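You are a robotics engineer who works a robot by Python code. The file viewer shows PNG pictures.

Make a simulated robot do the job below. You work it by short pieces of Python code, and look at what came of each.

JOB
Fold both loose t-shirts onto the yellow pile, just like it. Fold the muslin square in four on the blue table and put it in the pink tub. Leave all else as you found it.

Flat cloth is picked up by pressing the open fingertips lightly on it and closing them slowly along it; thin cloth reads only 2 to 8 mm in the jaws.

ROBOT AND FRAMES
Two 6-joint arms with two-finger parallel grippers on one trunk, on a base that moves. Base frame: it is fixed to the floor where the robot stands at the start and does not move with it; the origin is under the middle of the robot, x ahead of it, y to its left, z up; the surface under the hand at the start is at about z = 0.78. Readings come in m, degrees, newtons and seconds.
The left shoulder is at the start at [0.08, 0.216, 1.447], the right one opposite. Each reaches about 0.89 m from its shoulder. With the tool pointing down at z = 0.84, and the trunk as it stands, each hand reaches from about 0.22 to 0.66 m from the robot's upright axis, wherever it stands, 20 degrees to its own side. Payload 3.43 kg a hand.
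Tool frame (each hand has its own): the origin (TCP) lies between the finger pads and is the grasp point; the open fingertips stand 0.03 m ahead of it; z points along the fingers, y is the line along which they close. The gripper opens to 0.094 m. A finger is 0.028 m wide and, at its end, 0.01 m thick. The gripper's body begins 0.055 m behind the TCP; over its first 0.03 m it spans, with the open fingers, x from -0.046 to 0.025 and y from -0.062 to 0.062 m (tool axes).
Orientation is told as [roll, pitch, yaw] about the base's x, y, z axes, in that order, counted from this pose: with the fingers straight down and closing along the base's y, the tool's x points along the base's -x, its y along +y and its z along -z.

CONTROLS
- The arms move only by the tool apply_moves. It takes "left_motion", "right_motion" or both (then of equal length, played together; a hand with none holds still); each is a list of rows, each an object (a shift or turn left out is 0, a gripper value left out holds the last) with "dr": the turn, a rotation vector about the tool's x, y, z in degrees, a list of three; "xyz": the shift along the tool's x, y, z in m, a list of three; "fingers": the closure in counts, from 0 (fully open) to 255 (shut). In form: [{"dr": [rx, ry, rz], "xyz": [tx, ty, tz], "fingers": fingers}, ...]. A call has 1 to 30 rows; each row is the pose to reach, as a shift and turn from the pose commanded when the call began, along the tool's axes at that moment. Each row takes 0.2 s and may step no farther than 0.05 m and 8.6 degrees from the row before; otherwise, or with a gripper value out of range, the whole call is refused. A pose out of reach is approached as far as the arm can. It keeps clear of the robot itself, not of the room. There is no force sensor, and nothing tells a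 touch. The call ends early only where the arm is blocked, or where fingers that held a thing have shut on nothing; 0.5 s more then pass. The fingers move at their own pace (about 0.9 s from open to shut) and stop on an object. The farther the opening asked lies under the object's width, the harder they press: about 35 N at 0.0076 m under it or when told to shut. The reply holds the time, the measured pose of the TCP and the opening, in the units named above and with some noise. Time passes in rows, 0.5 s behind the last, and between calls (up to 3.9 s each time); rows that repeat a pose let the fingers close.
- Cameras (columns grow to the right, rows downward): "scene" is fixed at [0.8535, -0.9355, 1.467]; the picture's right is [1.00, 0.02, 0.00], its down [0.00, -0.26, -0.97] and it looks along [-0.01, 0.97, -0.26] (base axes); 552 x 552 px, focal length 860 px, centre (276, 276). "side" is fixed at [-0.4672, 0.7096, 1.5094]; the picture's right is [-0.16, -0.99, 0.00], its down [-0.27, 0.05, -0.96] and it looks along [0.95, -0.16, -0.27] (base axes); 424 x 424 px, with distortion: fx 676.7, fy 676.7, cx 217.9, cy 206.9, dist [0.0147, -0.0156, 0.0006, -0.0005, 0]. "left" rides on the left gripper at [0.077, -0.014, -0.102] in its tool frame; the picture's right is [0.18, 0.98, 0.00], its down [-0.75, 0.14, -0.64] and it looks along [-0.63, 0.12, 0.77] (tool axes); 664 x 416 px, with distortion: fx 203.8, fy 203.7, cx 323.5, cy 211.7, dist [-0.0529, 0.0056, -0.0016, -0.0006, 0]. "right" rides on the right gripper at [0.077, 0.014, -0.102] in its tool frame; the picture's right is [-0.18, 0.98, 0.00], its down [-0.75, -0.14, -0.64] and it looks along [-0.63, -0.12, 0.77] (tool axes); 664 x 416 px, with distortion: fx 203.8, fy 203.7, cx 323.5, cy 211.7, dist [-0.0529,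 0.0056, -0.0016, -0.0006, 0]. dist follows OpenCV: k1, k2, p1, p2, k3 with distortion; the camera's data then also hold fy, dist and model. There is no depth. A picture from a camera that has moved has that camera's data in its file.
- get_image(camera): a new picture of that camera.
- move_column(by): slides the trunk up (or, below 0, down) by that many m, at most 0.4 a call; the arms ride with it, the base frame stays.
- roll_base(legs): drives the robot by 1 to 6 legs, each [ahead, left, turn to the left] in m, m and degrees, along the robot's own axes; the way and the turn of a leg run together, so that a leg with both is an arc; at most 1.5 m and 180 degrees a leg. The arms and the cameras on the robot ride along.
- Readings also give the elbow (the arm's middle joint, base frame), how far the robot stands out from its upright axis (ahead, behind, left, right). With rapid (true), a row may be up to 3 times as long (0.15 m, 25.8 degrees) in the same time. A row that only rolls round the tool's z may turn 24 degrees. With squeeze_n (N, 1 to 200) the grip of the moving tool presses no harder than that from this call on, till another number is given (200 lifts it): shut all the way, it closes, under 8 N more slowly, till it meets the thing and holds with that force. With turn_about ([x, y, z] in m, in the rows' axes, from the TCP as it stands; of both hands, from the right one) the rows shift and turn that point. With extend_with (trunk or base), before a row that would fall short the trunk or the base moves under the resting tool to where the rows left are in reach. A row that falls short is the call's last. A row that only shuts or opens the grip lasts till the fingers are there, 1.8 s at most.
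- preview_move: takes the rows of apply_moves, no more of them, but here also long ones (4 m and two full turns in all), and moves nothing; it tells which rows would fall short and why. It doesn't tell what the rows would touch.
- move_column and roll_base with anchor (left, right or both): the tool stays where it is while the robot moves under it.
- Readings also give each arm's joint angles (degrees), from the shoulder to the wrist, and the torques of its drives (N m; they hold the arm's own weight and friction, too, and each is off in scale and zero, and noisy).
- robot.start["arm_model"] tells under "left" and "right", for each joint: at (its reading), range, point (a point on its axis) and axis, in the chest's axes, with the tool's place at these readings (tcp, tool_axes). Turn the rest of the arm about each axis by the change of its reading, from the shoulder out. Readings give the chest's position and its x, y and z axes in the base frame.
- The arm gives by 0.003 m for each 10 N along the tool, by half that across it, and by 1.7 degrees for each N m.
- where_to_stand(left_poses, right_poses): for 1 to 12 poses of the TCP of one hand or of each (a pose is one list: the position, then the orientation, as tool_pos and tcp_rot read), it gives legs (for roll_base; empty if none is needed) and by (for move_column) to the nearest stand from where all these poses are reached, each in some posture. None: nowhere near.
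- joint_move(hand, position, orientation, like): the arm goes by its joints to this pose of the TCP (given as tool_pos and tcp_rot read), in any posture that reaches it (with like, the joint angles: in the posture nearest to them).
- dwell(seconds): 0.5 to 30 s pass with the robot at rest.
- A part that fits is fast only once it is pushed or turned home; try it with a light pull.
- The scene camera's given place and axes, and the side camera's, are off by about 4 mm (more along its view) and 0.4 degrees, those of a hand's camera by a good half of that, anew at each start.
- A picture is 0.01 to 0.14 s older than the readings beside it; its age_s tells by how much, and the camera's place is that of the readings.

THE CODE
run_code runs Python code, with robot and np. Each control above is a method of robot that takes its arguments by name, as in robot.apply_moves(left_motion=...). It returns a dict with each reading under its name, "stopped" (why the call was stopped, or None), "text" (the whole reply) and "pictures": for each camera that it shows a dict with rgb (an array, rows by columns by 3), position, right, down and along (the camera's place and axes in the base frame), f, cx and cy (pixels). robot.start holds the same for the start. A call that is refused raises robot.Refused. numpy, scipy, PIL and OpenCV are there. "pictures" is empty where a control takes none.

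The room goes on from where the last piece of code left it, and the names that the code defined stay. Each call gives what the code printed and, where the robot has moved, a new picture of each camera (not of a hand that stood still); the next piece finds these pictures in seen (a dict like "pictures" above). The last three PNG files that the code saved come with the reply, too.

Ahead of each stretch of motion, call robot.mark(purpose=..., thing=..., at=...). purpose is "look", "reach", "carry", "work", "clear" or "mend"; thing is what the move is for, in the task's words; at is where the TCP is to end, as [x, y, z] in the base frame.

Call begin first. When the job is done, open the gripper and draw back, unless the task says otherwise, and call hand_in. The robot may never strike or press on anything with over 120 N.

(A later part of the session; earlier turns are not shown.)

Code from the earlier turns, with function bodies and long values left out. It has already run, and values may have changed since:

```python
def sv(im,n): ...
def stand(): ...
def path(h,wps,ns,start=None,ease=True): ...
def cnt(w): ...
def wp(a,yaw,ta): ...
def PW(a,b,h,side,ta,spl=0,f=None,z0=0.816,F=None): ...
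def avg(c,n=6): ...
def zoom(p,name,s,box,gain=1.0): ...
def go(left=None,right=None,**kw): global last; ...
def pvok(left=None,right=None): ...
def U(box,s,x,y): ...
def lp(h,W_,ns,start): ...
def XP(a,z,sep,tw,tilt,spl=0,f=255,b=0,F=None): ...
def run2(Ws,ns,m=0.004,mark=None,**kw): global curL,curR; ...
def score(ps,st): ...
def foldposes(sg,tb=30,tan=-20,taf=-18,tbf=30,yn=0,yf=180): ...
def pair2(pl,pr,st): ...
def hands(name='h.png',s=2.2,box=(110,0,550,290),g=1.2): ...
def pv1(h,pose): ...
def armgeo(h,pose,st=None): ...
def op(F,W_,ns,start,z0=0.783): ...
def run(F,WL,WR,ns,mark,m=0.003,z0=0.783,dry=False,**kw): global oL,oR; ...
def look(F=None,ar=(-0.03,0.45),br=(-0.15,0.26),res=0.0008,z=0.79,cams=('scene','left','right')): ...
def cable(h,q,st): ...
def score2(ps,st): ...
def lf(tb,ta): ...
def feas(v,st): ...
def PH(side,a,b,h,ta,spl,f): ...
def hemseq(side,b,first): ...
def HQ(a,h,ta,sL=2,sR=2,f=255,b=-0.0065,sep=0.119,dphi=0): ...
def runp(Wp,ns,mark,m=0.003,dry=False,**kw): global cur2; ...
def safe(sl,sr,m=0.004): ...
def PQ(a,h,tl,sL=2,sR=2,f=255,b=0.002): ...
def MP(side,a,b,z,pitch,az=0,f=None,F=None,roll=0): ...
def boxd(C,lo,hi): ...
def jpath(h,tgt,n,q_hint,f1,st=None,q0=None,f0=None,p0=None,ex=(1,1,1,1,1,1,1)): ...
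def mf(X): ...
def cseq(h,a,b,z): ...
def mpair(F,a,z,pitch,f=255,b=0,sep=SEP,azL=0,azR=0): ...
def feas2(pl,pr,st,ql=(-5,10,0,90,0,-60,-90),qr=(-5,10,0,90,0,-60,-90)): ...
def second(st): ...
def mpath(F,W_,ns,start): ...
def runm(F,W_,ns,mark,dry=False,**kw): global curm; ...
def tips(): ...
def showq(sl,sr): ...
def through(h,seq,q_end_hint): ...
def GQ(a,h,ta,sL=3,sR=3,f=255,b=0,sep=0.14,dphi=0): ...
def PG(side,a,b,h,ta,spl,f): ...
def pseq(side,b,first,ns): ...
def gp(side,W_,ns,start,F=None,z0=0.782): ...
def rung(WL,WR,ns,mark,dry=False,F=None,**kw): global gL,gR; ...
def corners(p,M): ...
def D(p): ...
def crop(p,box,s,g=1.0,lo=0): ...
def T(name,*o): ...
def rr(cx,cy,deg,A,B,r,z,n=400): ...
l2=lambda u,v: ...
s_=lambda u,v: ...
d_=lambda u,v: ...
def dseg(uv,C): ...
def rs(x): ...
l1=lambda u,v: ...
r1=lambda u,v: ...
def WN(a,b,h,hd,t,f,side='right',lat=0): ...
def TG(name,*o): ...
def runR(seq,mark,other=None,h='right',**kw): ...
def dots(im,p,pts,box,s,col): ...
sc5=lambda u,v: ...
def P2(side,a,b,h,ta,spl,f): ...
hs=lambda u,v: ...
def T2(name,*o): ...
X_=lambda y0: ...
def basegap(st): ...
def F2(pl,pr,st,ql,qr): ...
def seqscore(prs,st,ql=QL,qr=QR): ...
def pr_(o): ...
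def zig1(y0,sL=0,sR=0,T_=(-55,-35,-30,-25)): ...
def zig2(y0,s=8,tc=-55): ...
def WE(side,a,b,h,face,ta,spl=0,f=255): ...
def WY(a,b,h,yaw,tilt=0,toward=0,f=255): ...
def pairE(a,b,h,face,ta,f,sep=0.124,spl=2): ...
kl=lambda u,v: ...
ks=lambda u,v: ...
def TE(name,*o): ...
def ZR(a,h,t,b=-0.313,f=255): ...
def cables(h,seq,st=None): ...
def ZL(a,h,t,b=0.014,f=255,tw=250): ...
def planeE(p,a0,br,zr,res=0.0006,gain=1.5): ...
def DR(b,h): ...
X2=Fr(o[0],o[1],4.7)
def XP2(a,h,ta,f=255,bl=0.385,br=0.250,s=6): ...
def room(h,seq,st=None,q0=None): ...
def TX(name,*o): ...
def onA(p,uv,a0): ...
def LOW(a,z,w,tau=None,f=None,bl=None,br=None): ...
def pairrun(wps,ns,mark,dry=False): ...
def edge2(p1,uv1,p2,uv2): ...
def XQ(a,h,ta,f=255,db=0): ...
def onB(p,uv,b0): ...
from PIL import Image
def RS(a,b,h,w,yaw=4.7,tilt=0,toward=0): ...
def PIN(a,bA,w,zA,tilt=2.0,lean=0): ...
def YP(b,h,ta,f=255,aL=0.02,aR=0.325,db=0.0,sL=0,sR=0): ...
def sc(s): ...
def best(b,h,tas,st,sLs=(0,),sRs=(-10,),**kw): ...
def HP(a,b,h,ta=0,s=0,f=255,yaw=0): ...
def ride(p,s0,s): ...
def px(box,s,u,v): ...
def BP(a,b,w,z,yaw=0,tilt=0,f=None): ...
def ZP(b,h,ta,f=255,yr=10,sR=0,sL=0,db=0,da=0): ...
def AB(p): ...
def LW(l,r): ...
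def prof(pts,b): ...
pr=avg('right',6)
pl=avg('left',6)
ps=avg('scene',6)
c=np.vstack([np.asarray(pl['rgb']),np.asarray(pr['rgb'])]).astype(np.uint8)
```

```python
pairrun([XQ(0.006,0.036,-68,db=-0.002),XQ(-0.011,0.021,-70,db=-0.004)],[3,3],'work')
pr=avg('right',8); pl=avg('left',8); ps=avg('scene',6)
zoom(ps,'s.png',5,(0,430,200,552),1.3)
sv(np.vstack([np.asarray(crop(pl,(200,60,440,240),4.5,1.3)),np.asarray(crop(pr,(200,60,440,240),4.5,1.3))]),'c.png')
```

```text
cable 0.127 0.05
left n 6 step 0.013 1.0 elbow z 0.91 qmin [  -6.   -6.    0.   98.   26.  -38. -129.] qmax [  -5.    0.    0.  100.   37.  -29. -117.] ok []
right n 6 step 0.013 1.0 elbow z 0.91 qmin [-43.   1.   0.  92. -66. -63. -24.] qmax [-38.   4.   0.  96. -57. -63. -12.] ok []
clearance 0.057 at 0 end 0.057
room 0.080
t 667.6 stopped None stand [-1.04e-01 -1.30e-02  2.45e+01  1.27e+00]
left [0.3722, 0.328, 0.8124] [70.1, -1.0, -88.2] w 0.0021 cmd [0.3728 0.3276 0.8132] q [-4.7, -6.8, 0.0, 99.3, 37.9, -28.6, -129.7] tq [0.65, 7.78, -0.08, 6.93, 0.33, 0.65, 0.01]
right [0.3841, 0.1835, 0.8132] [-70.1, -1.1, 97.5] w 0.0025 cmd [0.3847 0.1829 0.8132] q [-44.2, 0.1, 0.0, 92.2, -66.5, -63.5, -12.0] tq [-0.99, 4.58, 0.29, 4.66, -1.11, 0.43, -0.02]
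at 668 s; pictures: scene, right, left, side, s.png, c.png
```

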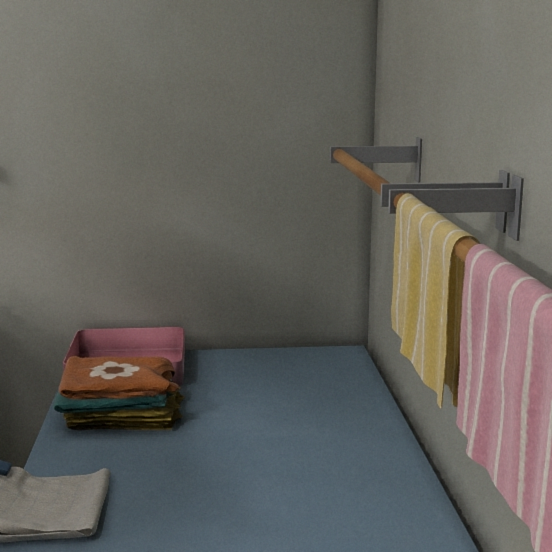

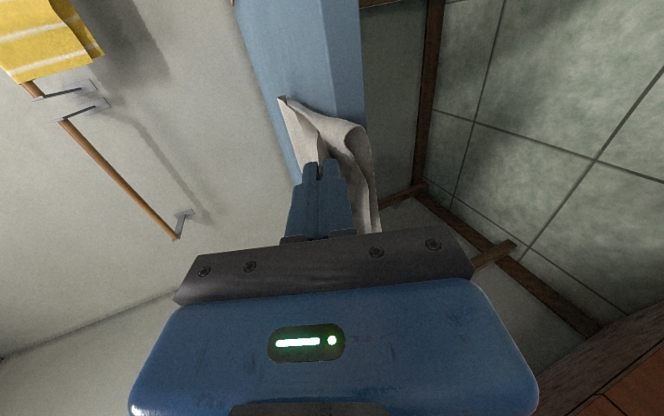

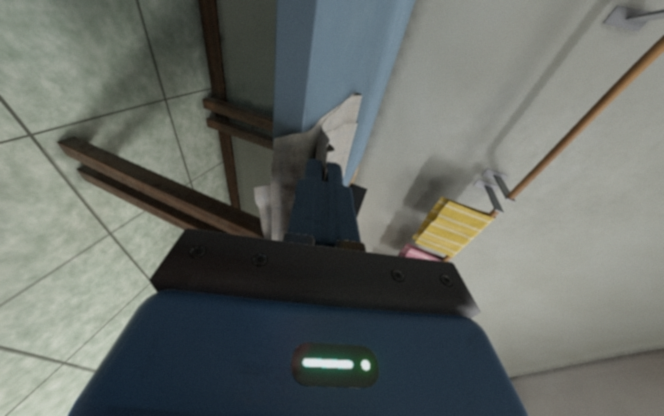

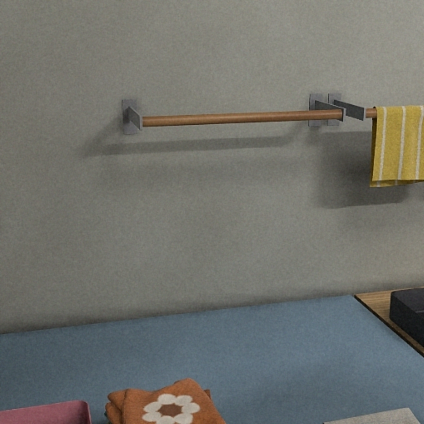

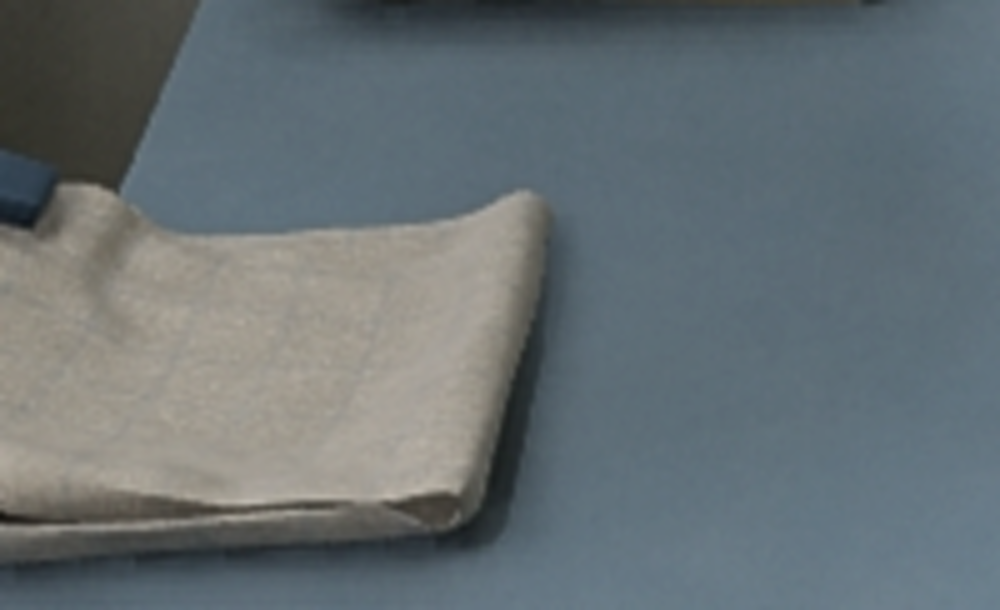

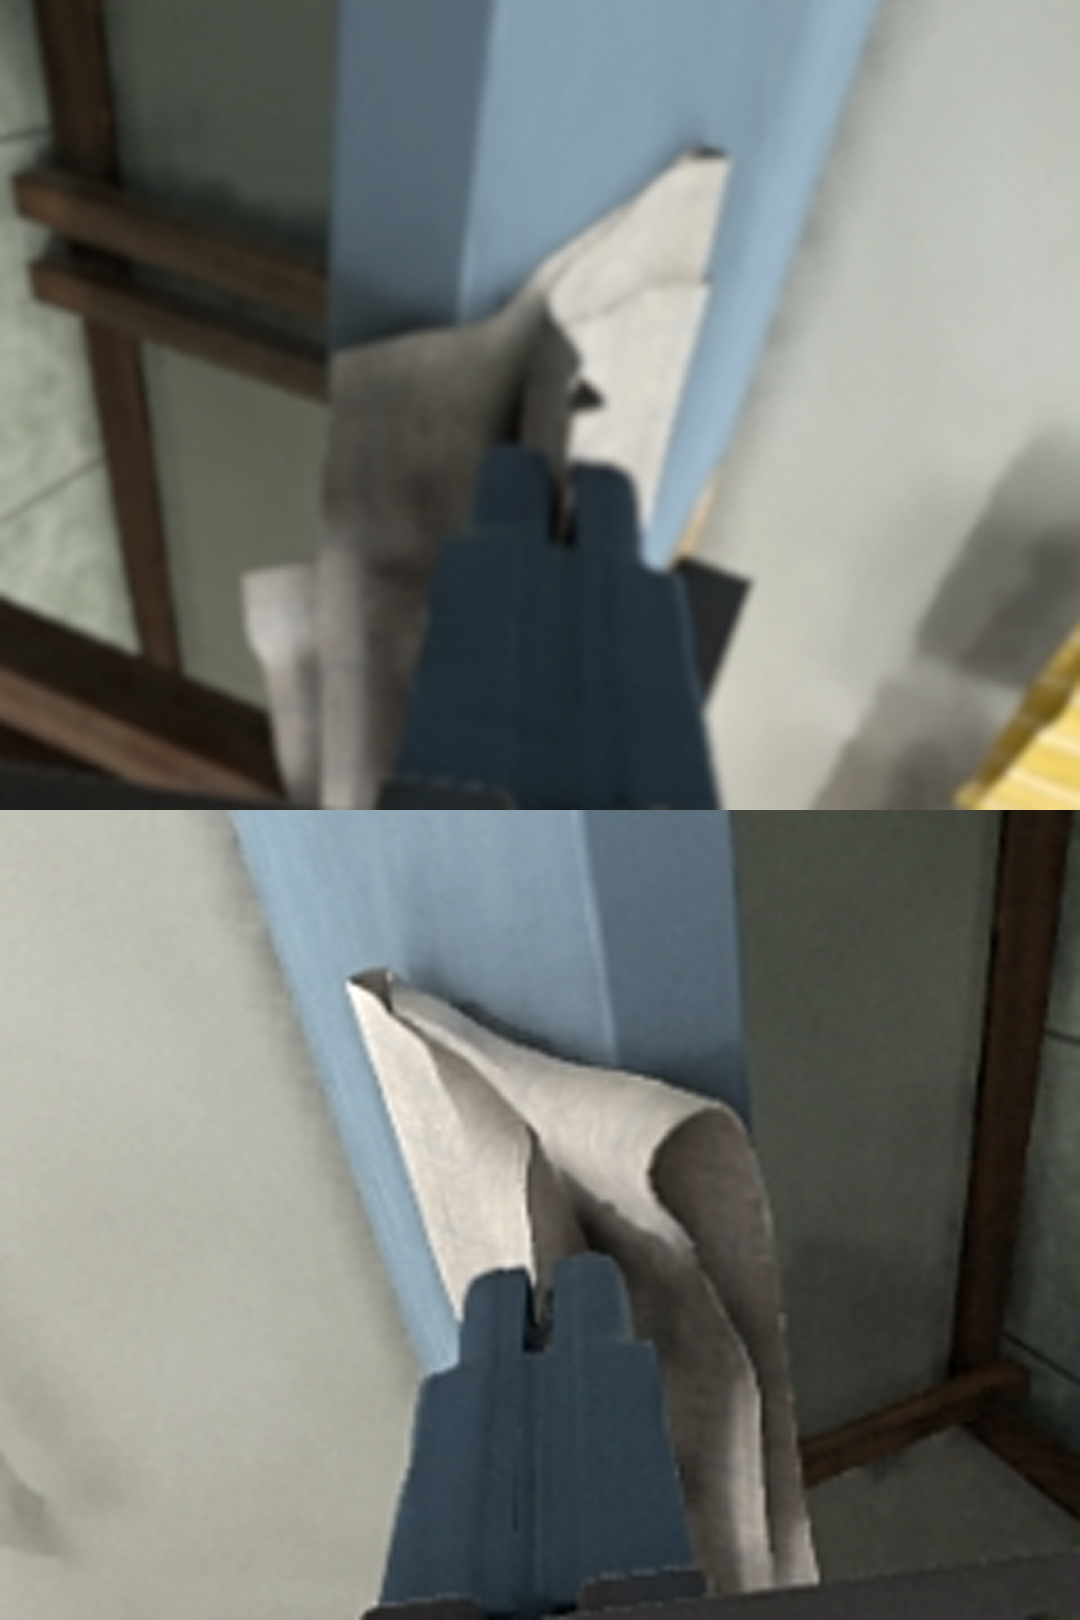

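```python
for nm,P,uv in [('bottom corner',pl,px((200,60),4.5,245,575)),('bottom edge',pl,px((200,60),4.5,285,790)),('second corner',pl,px((200,60),4.5,335,352)),('second edge',pl,px((200,60),4.5,322,560)),('R loop low',pr,px((200,60),4.5,745,320)),('R loop top',pr,px((200,60),4.5,652,365)),('R low edge',pr,px((200,60),4.5,818,770)),('R 2nd edge',pr,px((200,60),4.5,772,760))]:
    print(nm,[np.round(np.ravel(onA(P,uv,a)),3).tolist() for a in (0.0,-0.01,-0.02,-0.03)])
sv(crop(avg('left',16),(230,110,340,245),8,1.6),'c.png')
sv(crop(avg('right',16),(310,105,410,245),8,1.6),'d.png')
```

```text
bottom corner [[0.0, 0.285, 0.732], [-0.01, 0.295, 0.739], [-0.02, 0.304, 0.746], [-0.03, 0.314, 0.754]]
bottom edge [[-0.0, 0.216, 0.74], [-0.01, 0.231, 0.747], [-0.02, 0.246, 0.754], [-0.03, 0.26, 0.76]]
second corner [[-0.0, 0.343, 0.753], [-0.01, 0.349, 0.759], [-0.02, 0.354, 0.764], [-0.03, 0.359, 0.77]]
second edge [[-0.0, 0.298, 0.751], [-0.01, 0.306, 0.757], [-0.02, 0.315, 0.763], [-0.03, 0.324, 0.769]]
R loop low [[-0.0, 0.169, 0.76], [-0.01, 0.165, 0.765], [-0.02, 0.16, 0.77], [-0.03, 0.155, 0.776]]
R loop top [[-0.0, 0.172, 0.777], [-0.01, 0.167, 0.781], [-0.02, 0.162, 0.785], [-0.03, 0.157, 0.789]]
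R low edge [[-0.0, 0.294, 0.745], [-0.01, 0.28, 0.752], [-0.02, 0.266, 0.758], [-0.03, 0.252, 0.764]]
R 2nd edge [[-0.0, 0.282, 0.758], [-0.01, 0.269, 0.764], [-0.02, 0.256, 0.769], [-0.03, 0.243, 0.775]]
at 668 s; pictures: c.png, d.png
```

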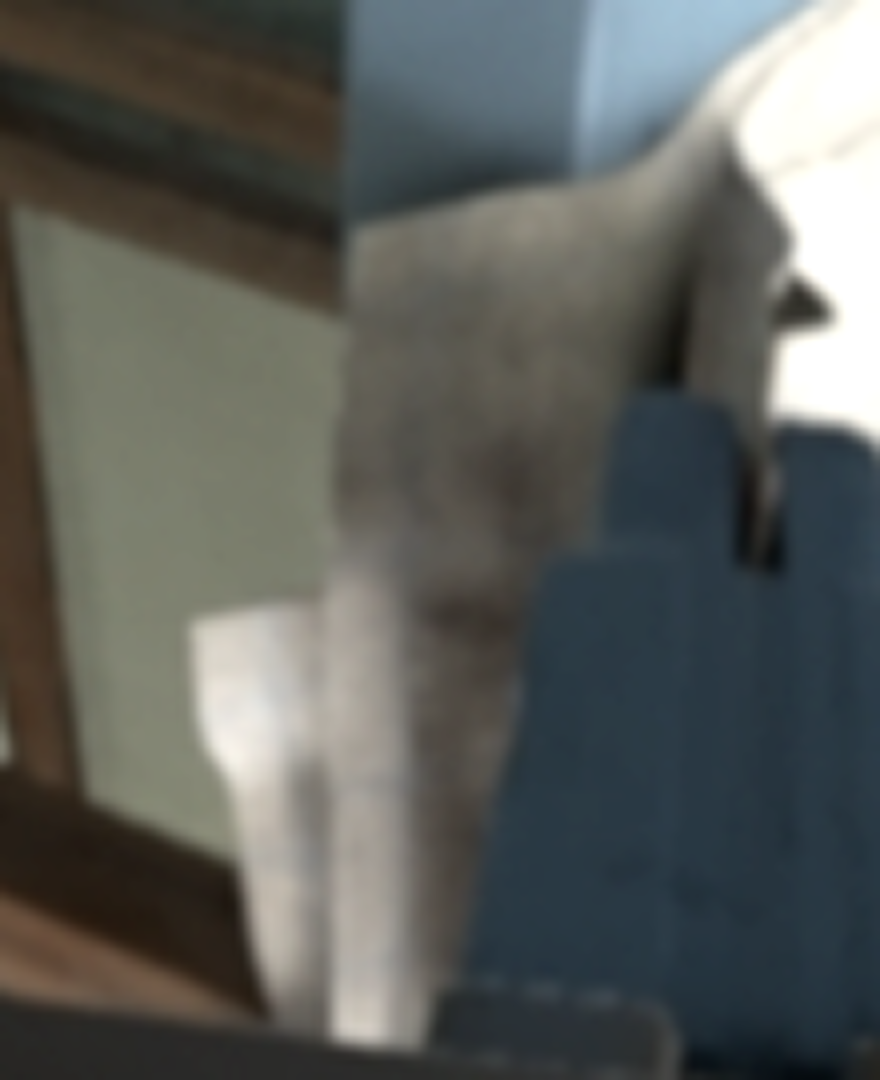

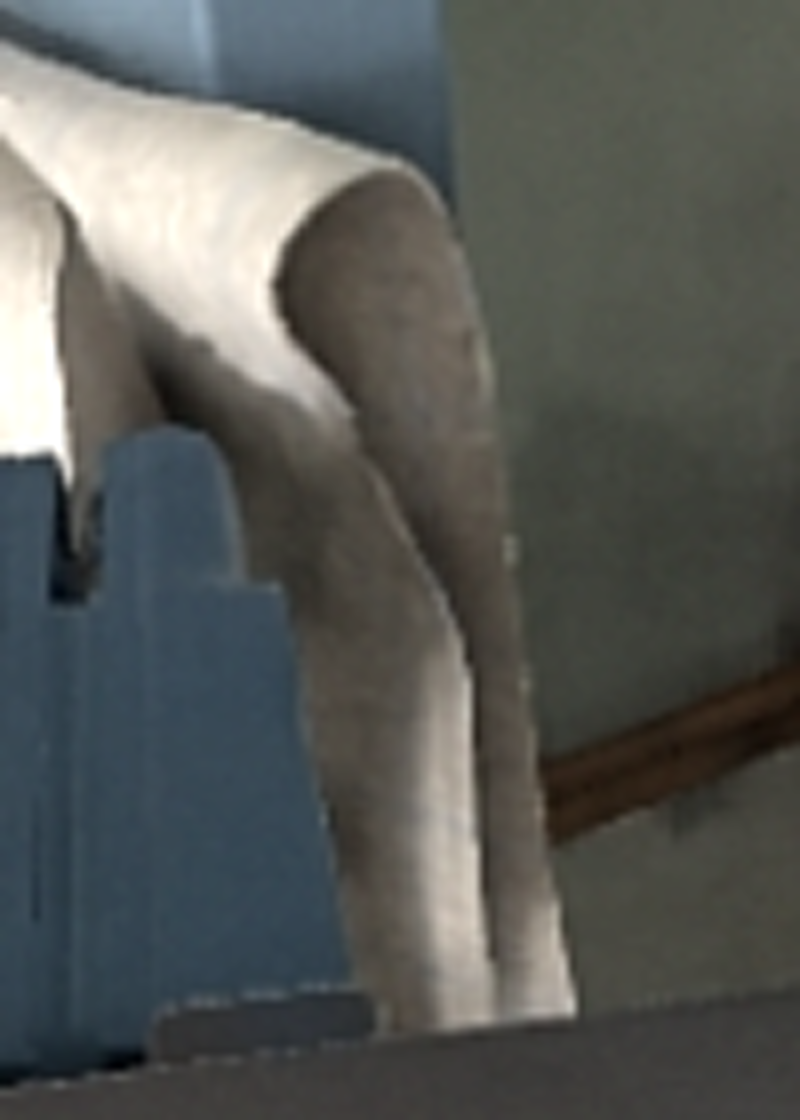

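```python
st=tuple(stand())
QL=(-5,0,0,100,30,-40,-120);QR=(-45,0,0,95,-65,-60,-15)
def PL(a,b,h,ta,s,f=255): return PW(a,b,h,'left',ta,s,f,0.782,X2)
def PR(a,b,h,ta,s,f=255): return PW(a,b,h,'right',ta,s,f,0.782,X2)
for hl,tal,sl_ in [(0.04,-60,15),(0.05,-45,15),(0.05,-45,25),(0.06,-30,20)]:
  for sr_ in (15,25,35):
    for tar in (-72,-82):
        print((hl,tal,sl_),(sr_,tar),[feas2(PL(-0.005,0.322,hl,tal,sl_),PR(-0.004,b,-0.02,tar,sr_),st,QL,QR) for b in (0.275,0.32)])
```

```text
(0.04, -60, 15) (15, -72) ['ok  12/ 47/ 74', 'e00-31/ 41/ 74']
(0.04, -60, 15) (15, -82) ['ok  13/ 44/ 78', 'e00-19/ 38/ 78']
(0.04, -60, 15) (25, -72) ['ok  30/ 59/ 68', 'e00 -8/ 51/ 68']
(0.04, -60, 15) (25, -82) ['ok  31/ 56/ 72', 'e00 -7/ 48/ 72']
(0.04, -60, 15) (35, -72) ['ok  49/ 72/ 48', 'ok   9/ 63/ 48']
(0.04, -60, 15) (35, -82) ['ok  49/ 70/ 48', 'ok   9/ 61/ 48']
(0.05, -45, 15) (15, -72) ['ok  25/ 47/ 74', 'e00 -4/ 41/ 74']
(0.05, -45, 15) (15, -82) ['ok  35/ 44/ 78', 'ok  16/ 38/ 78']
(0.05, -45, 15) (25, -72) ['ok  41/ 59/ 68', 'ok   8/ 51/ 68']
(0.05, -45, 15) (25, -82) ['ok  49/ 56/ 72', 'ok  22/ 48/ 72']
(0.05, -45, 15) (35, -72) ['ok  58/ 72/ 48', 'ok  23/ 63/ 48']
(0.05, -45, 15) (35, -82) ['ok  60/ 70/ 48', 'ok  32/ 61/ 48']
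(0.05, -45, 25) (15, -72) ['ok  39/ 47/ 74', 'ok   4/ 41/ 74']
(0.05, -45, 25) (15, -82) ['ok  48/ 44/ 78', 'ok  19/ 38/ 78']
(0.05, -45, 25) (25, -72) ['ok  56/ 59/ 68', 'ok  19/ 51/ 68']
(0.05, -45, 25) (25, -82) ['ok  60/ 56/ 72', 'ok  30/ 48/ 72']
(0.05, -45, 25) (35, -72) ['ok  60/ 72/ 48', 'ok  35/ 63/ 48']
(0.05, -45, 25) (35, -82) ['ok  61/ 70/ 48', 'ok  40/ 61/ 48']
(0.06, -30, 20) (15, -72) ['ok  55/ 47/ 74', 'ok  33/ 41/ 74']
(0.06, -30, 20) (15, -82) ['ok  68/ 44/ 78', 'ok  52/ 38/ 78']
(0.06, -30, 20) (25, -72) ['ok  68/ 59/ 68', 'ok  42/ 51/ 68']
(0.06, -30, 20) (25, -82) ['ok  70/ 56/ 72', 'ok  52/ 48/ 72']
(0.06, -30, 20) (35, -72) ['ok  70/ 72/ 48', 'ok  48/ 63/ 48']
(0.06, -30, 20) (35, -82) ['ok  71/ 70/ 48', 'ok  53/ 61/ 48']
at 668 s; pictures: none, as the robot has not moved
```

```python
def LL(a,z,w,f=None,b=0.336,tau=None): return LOW(a,z,w,tau,f,b,0.19)[0]
W=[LL(-0.011,0.799,0.02,b=0.331,tau=70),LL(-0.013,0.798,0.045,b=0.332,tau=71),LL(-0.03,0.796,0.06,b=0.333),LL(-0.052,0.79,0.072,b=0.335),LL(-0.05,0.745,0.072),LL(-0.025,0.741,0.072)]
seq=path('left',W,[1,2,2,2,3,2])
runR(seq,'mend',h='left')
pr=avg('right',8); pl=avg('left',8); ps=avg('scene',6)
zoom(ps,'s.png',5,(0,430,200,552),1.3)
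sv(np.vstack([np.asarray(crop(pl,(200,60,440,240),4.5,1.3)),np.asarray(crop(pr,(200,60,440,240),4.5,1.3))]),'c.png')
```

```text
left n 12 step 0.021 0.5 elbow z 0.91 qmin [  -5.  -11.    0.   92.   36.  -30. -145.] qmax [  -2.   -5.    0.  105.   53.  -24. -128.] ok []
clearance 0.058 at 0 end 0.064
room 0.081
t 670.6 stopped None stand [-1.04e-01 -1.30e-02  2.45e+01  1.27e+00]
left [0.3689, 0.3331, 0.7835] [72.2, -1.0, -88.3] w 0.0716 cmd [0.3691 0.3333 0.7845] q [-3.5, -6.7, 0.0, 92.6, 52.9, -23.6, -145.6] tq [0.83, 7.07, -0.1, 6.73, 0.43, 0.36, 0.0]
right [0.3846, 0.1835, 0.8131] [-70.0, -1.0, 97.5] w 0.0025 cmd [0.3847 0.1829 0.8132] q [-44.2, 0.1, 0.0, 92.2, -66.4, -63.5, -12.0] tq [-0.96, 5.19, -0.38, 4.56, -1.23, 0.61, -0.01]
at 671 s; pictures: scene, left, side, s.png, c.png
```

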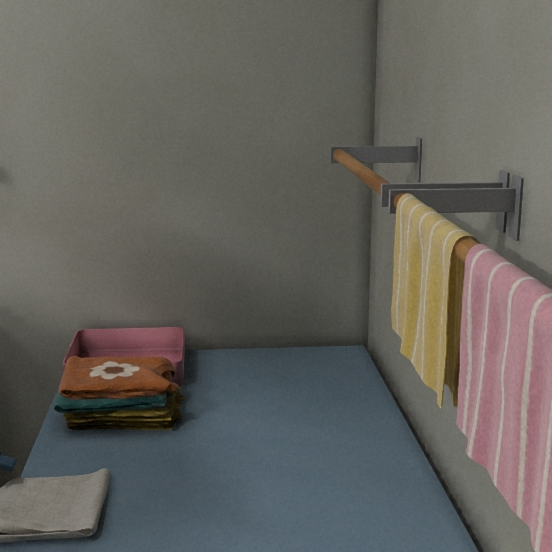

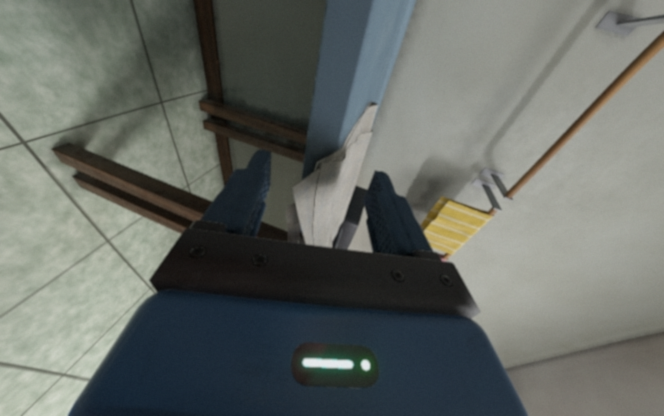

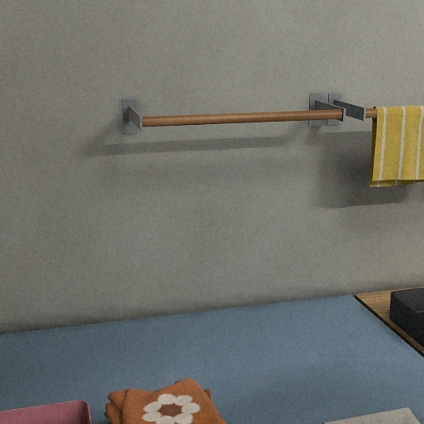

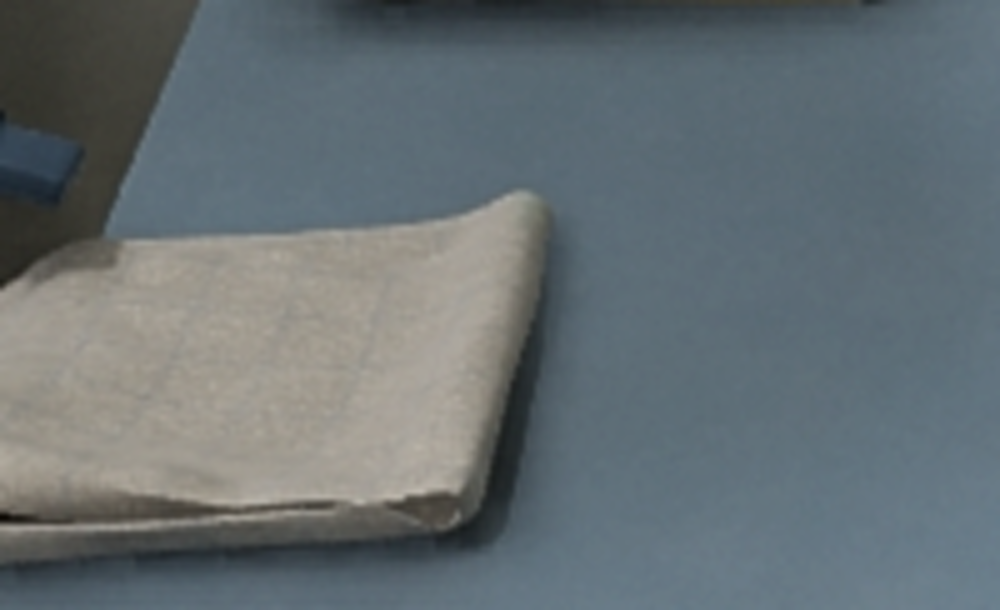

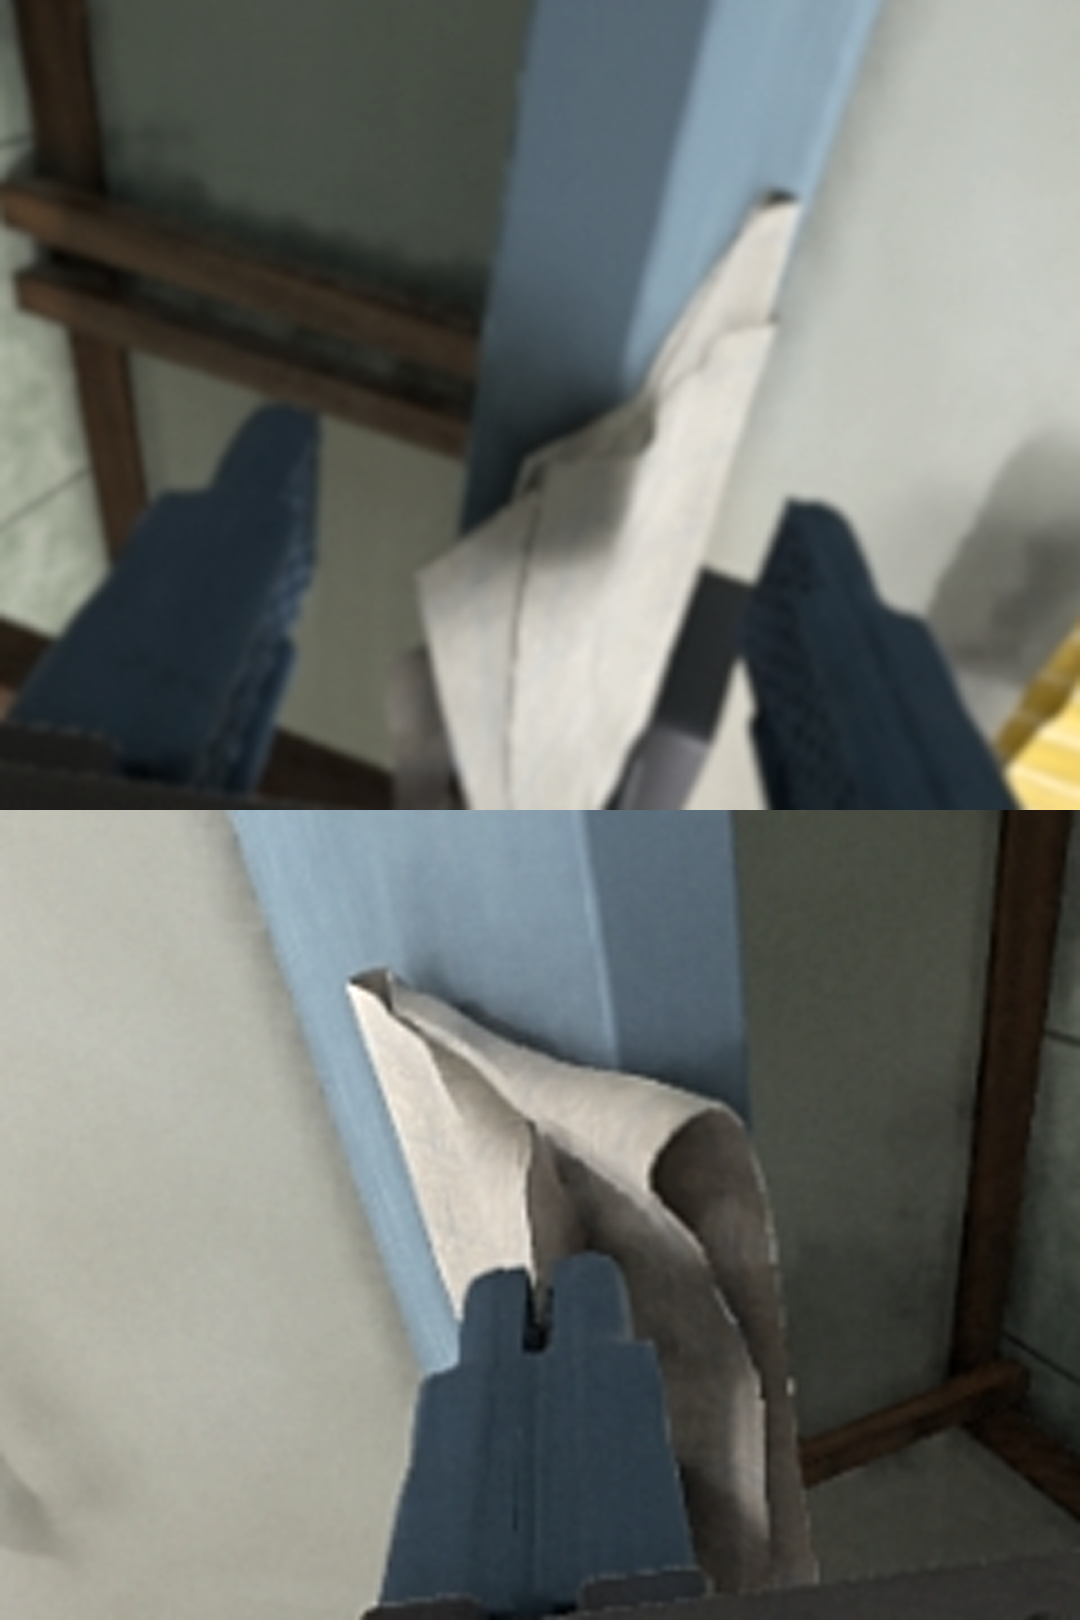

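```python
for nm,P,uv,bs in [('L3',pl,px((200,60),4.5,418,575),(0.335,0.342,0.348)),('L4',pl,px((200,60),4.5,548,465),(0.338,0.343,0.348)),('L2',pl,px((200,60),4.5,525,458),(0.345,0.35)),('L1',pl,px((200,60),4.5,395,665),(0.29,0.297,0.305))]:
    print(nm,[np.round(np.ravel(onB(P,uv,b)),3).tolist() for b in bs])
sv(crop(avg('left',16),(270,120,370,245),9,1.3),'c.png')
```

```text
L3 [[-0.035, 0.759], [-0.043, 0.762], [-0.051, 0.765]]
L4 [[0.004, 0.766], [-0.005, 0.768], [-0.014, 0.77]]
L2 [[-0.008, 0.765], [-0.017, 0.767]]
L1 [[-0.01, 0.746], [-0.017, 0.749], [-0.025, 0.752]]
at 671 s; pictures: c.png
```

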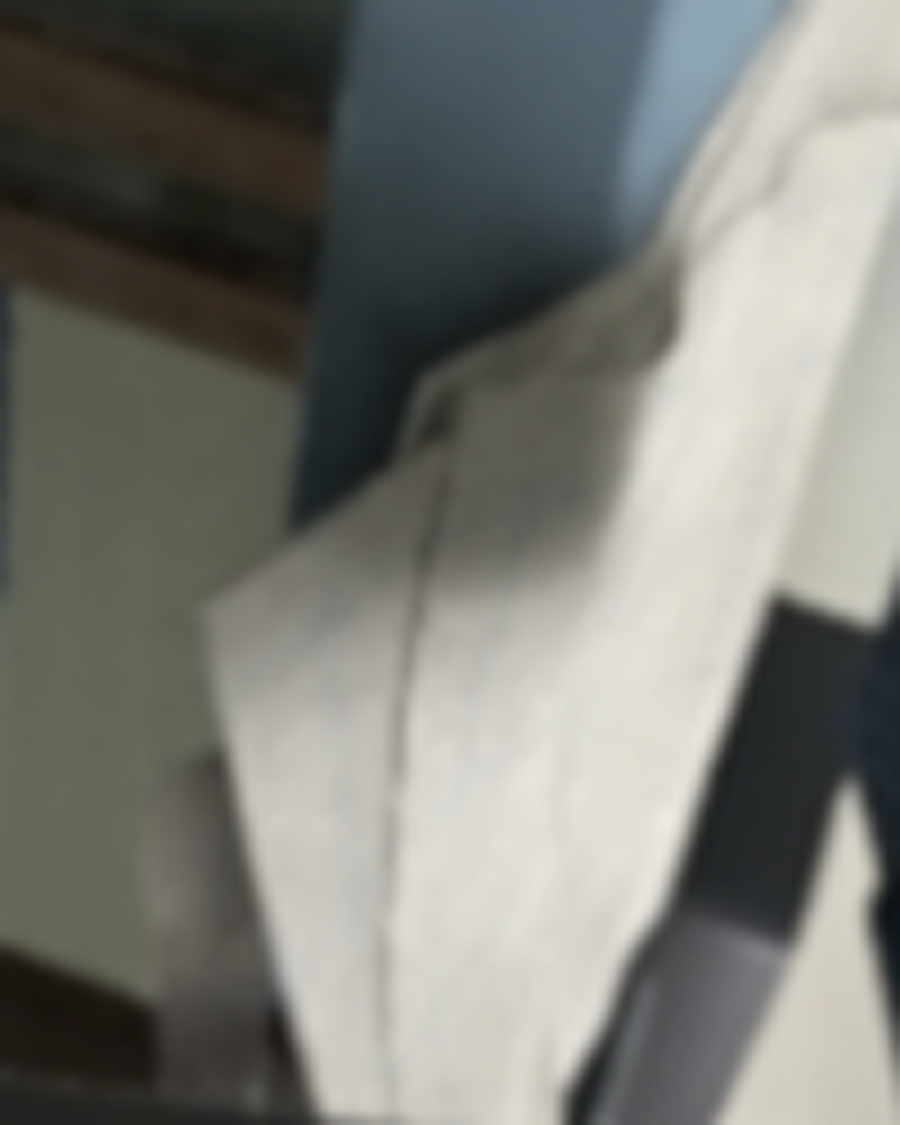

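```python
W=[LL(0.011,0.741,0.072),LL(0.008,0.748,0.072),LL(0.003,0.752,0.072),LL(-0.003,0.755,0.072),LL(-0.007,0.763,0.060),LL(-0.007,0.772,0.046),LL(-0.005,0.779,0.032),LL(-0.004,0.781,0.016)]
seq=path('left',W,[3,1,1,1,1,1,1,2])
runR(seq,'mend',h='left')
pl=avg('left',12); sv(crop(pl,(270,100,380,235),8,1.2),'c.png')
ps=avg('scene',8); sv(crop(ps,(0,440,80,540),10,1.5),'s.png')
```

```text
left n 11 step 0.020 0.0 elbow z 0.91 qmin [  -5.   -4.    0.   86.   45.  -25. -143.] qmax [  -4.   -0.    0.   94.   51.  -22. -137.] ok []
clearance 0.064 at 7 end 0.065
room 0.057
t 673.6 stopped None stand [-1.04e-01 -1.30e-02  2.45e+01  1.27e+00]
left [0.3813, 0.3343, 0.7973] [72.1, -1.0, -88.3] w 0.0158 cmd [0.3814 0.3343 0.7979] q [-4.1, -5.1, 0.0, 93.6, 47.4, -24.7, -139.6] tq [0.63, 7.33, -0.03, 6.72, 0.58, 0.57, -0.07]
right [0.3843, 0.1834, 0.8132] [-70.1, -1.0, 97.5] w 0.0025 cmd [0.3847 0.1829 0.8132] q [-44.2, 0.1, 0.0, 92.2, -66.4, -63.5, -12.0] tq [-1.08, 5.1, 0.42, 4.43, -1.17, 0.59, 0.02]
at 674 s; pictures: scene, left, side, c.png, s.png
```

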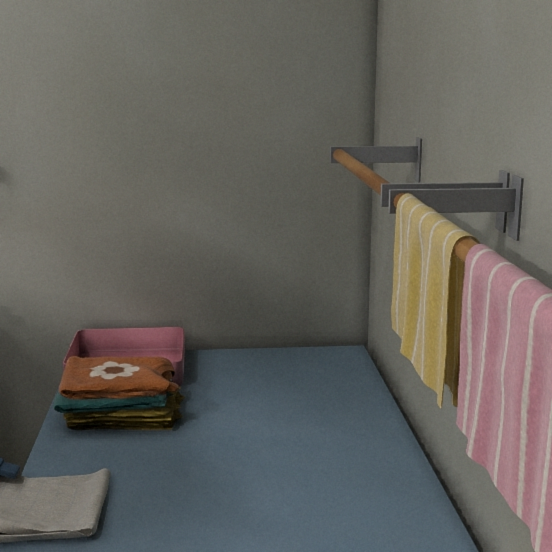

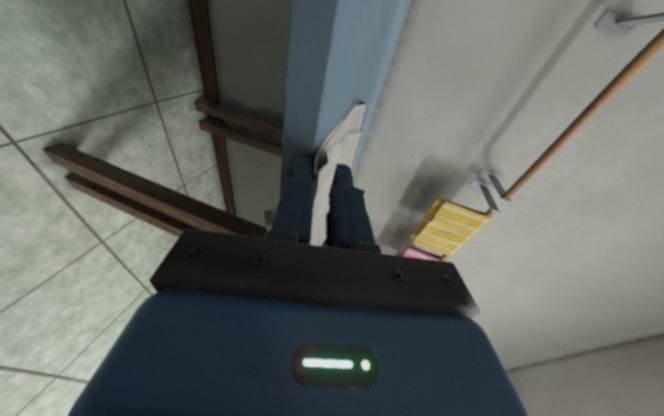

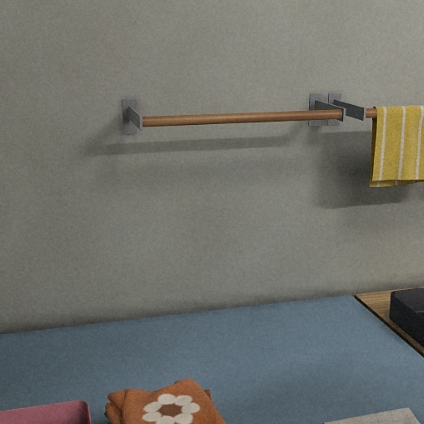

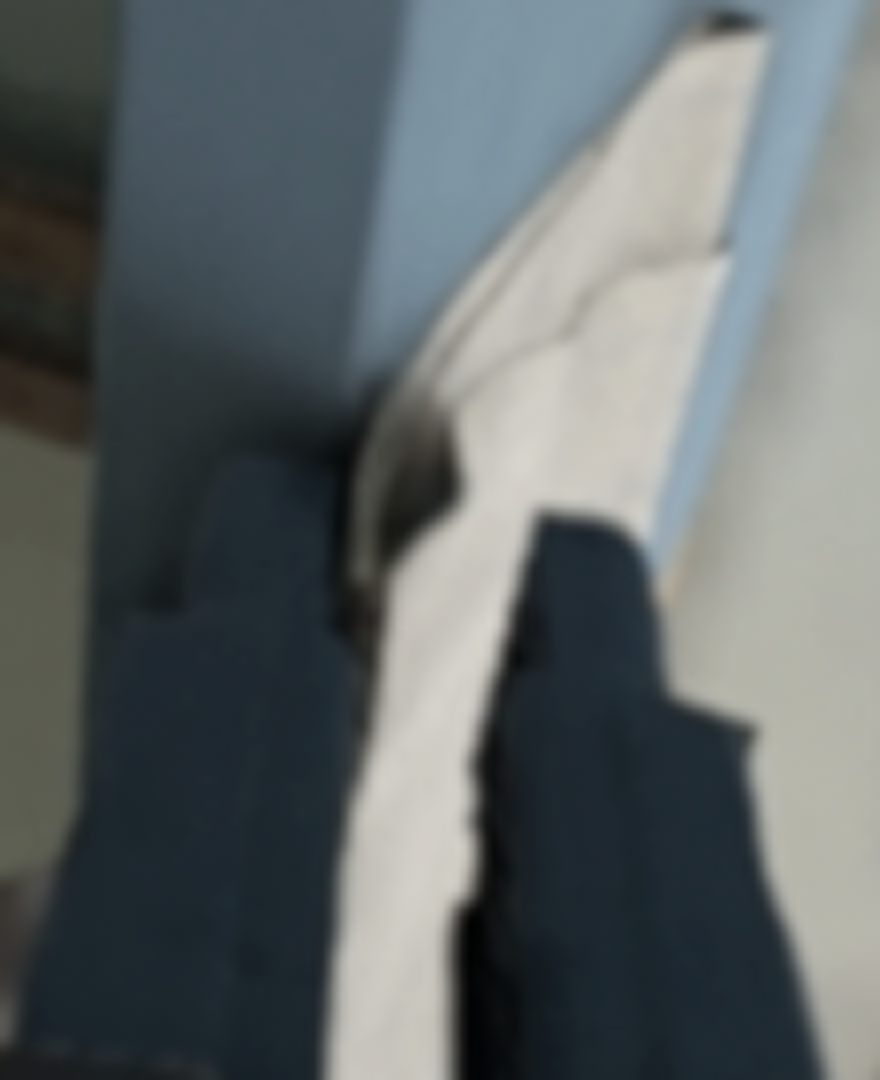

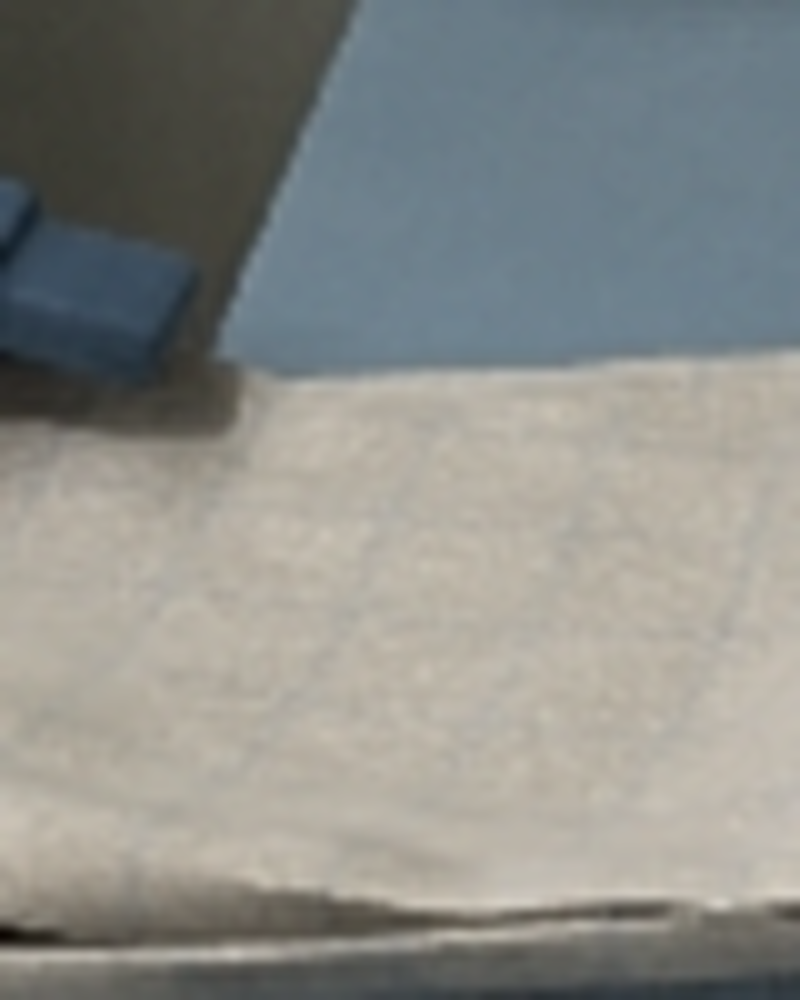

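```python
def RR(a,z,w,f=None,b=0.188,tau=None): return LOW(a,z,w,tau,f,0.335,b)[1]
wl=[LL(-0.004,0.782,0.004,255),LL(-0.004,0.782,0.003,255),LL(-0.004,0.783,0.003,255),PL(0.0,0.333,0.02,-62,8),PL(0.008,0.326,0.05,-42,18),PL(0.008,0.326,0.05,-42,18)]
wr=[RR(-0.011,0.801,0.003,255,tau=70),RR(-0.011,0.800,0.022,tau=70),RR(-0.03,0.799,0.03,tau=71),RR(-0.06,0.797,0.03,b=0.195),PR(-0.06,0.235,-0.008,-77,15,cnt(0.015)),PR(-0.045,0.272,-0.02,-80,24,255)]
ns=[1,2,2,3,4,3]
sl=path('left',wl,ns); sr=path('right',wr,ns)
print(cables('left',sl),cables('right',sr))
runR(sr,'mend',other=sl)
pr=avg('right',8); pl=avg('left',8); ps=avg('scene',6)
zoom(ps,'s.png',5,(0,430,200,552),1.3)
sv(np.vstack([np.asarray(crop(pl,(170,60,440,240),4.2,1.3)),np.asarray(crop(pr,(170,60,440,240),4.2,1.3))]),'c.png')
```

```text
0.13 0.031
left n 15 step 0.013 5.6 elbow z 0.91 qmin [  -4.   -4.    0.   92.   31.  -77. -141.] qmax [  -1.   12.    0.  100.   48.  -24. -114.] ok []
right n 15 step 0.016 3.2 elbow z 0.91 qmin [-51.  -2.   0.  75. -91. -69. -14.] qmax [-43.   2.   0.  94. -65. -42.  14.] ok []
clearance 0.064 at 2 end 0.069
room 0.084
t 677.2 stopped None stand [-1.04e-01 -1.30e-02  2.45e+01  1.27e+00]
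left [0.3996, 0.3331, 0.8528] [43.6, -13.3, -97.5] w 0.0055 cmd [0.4005 0.3336 0.8532] q [-0.6, 10.7, 0.0, 99.8, 30.9, -77.1, -113.8] tq [0.51, 12.15, -0.06, 6.28, 0.81, 0.46, -0.04]
right [0.3453, 0.2541, 0.7669] [-80.4, -3.9, 118.3] w 0.0 cmd [0.346  0.2534 0.7668] q [-48.0, 1.5, 0.0, 75.5, -90.0, -42.7, 13.0] tq [-1.84, 5.09, -0.01, 4.78, -0.95, 0.07, 0.04]
at 688 s; pictures: scene, right, left, side, s.png, c.png
```

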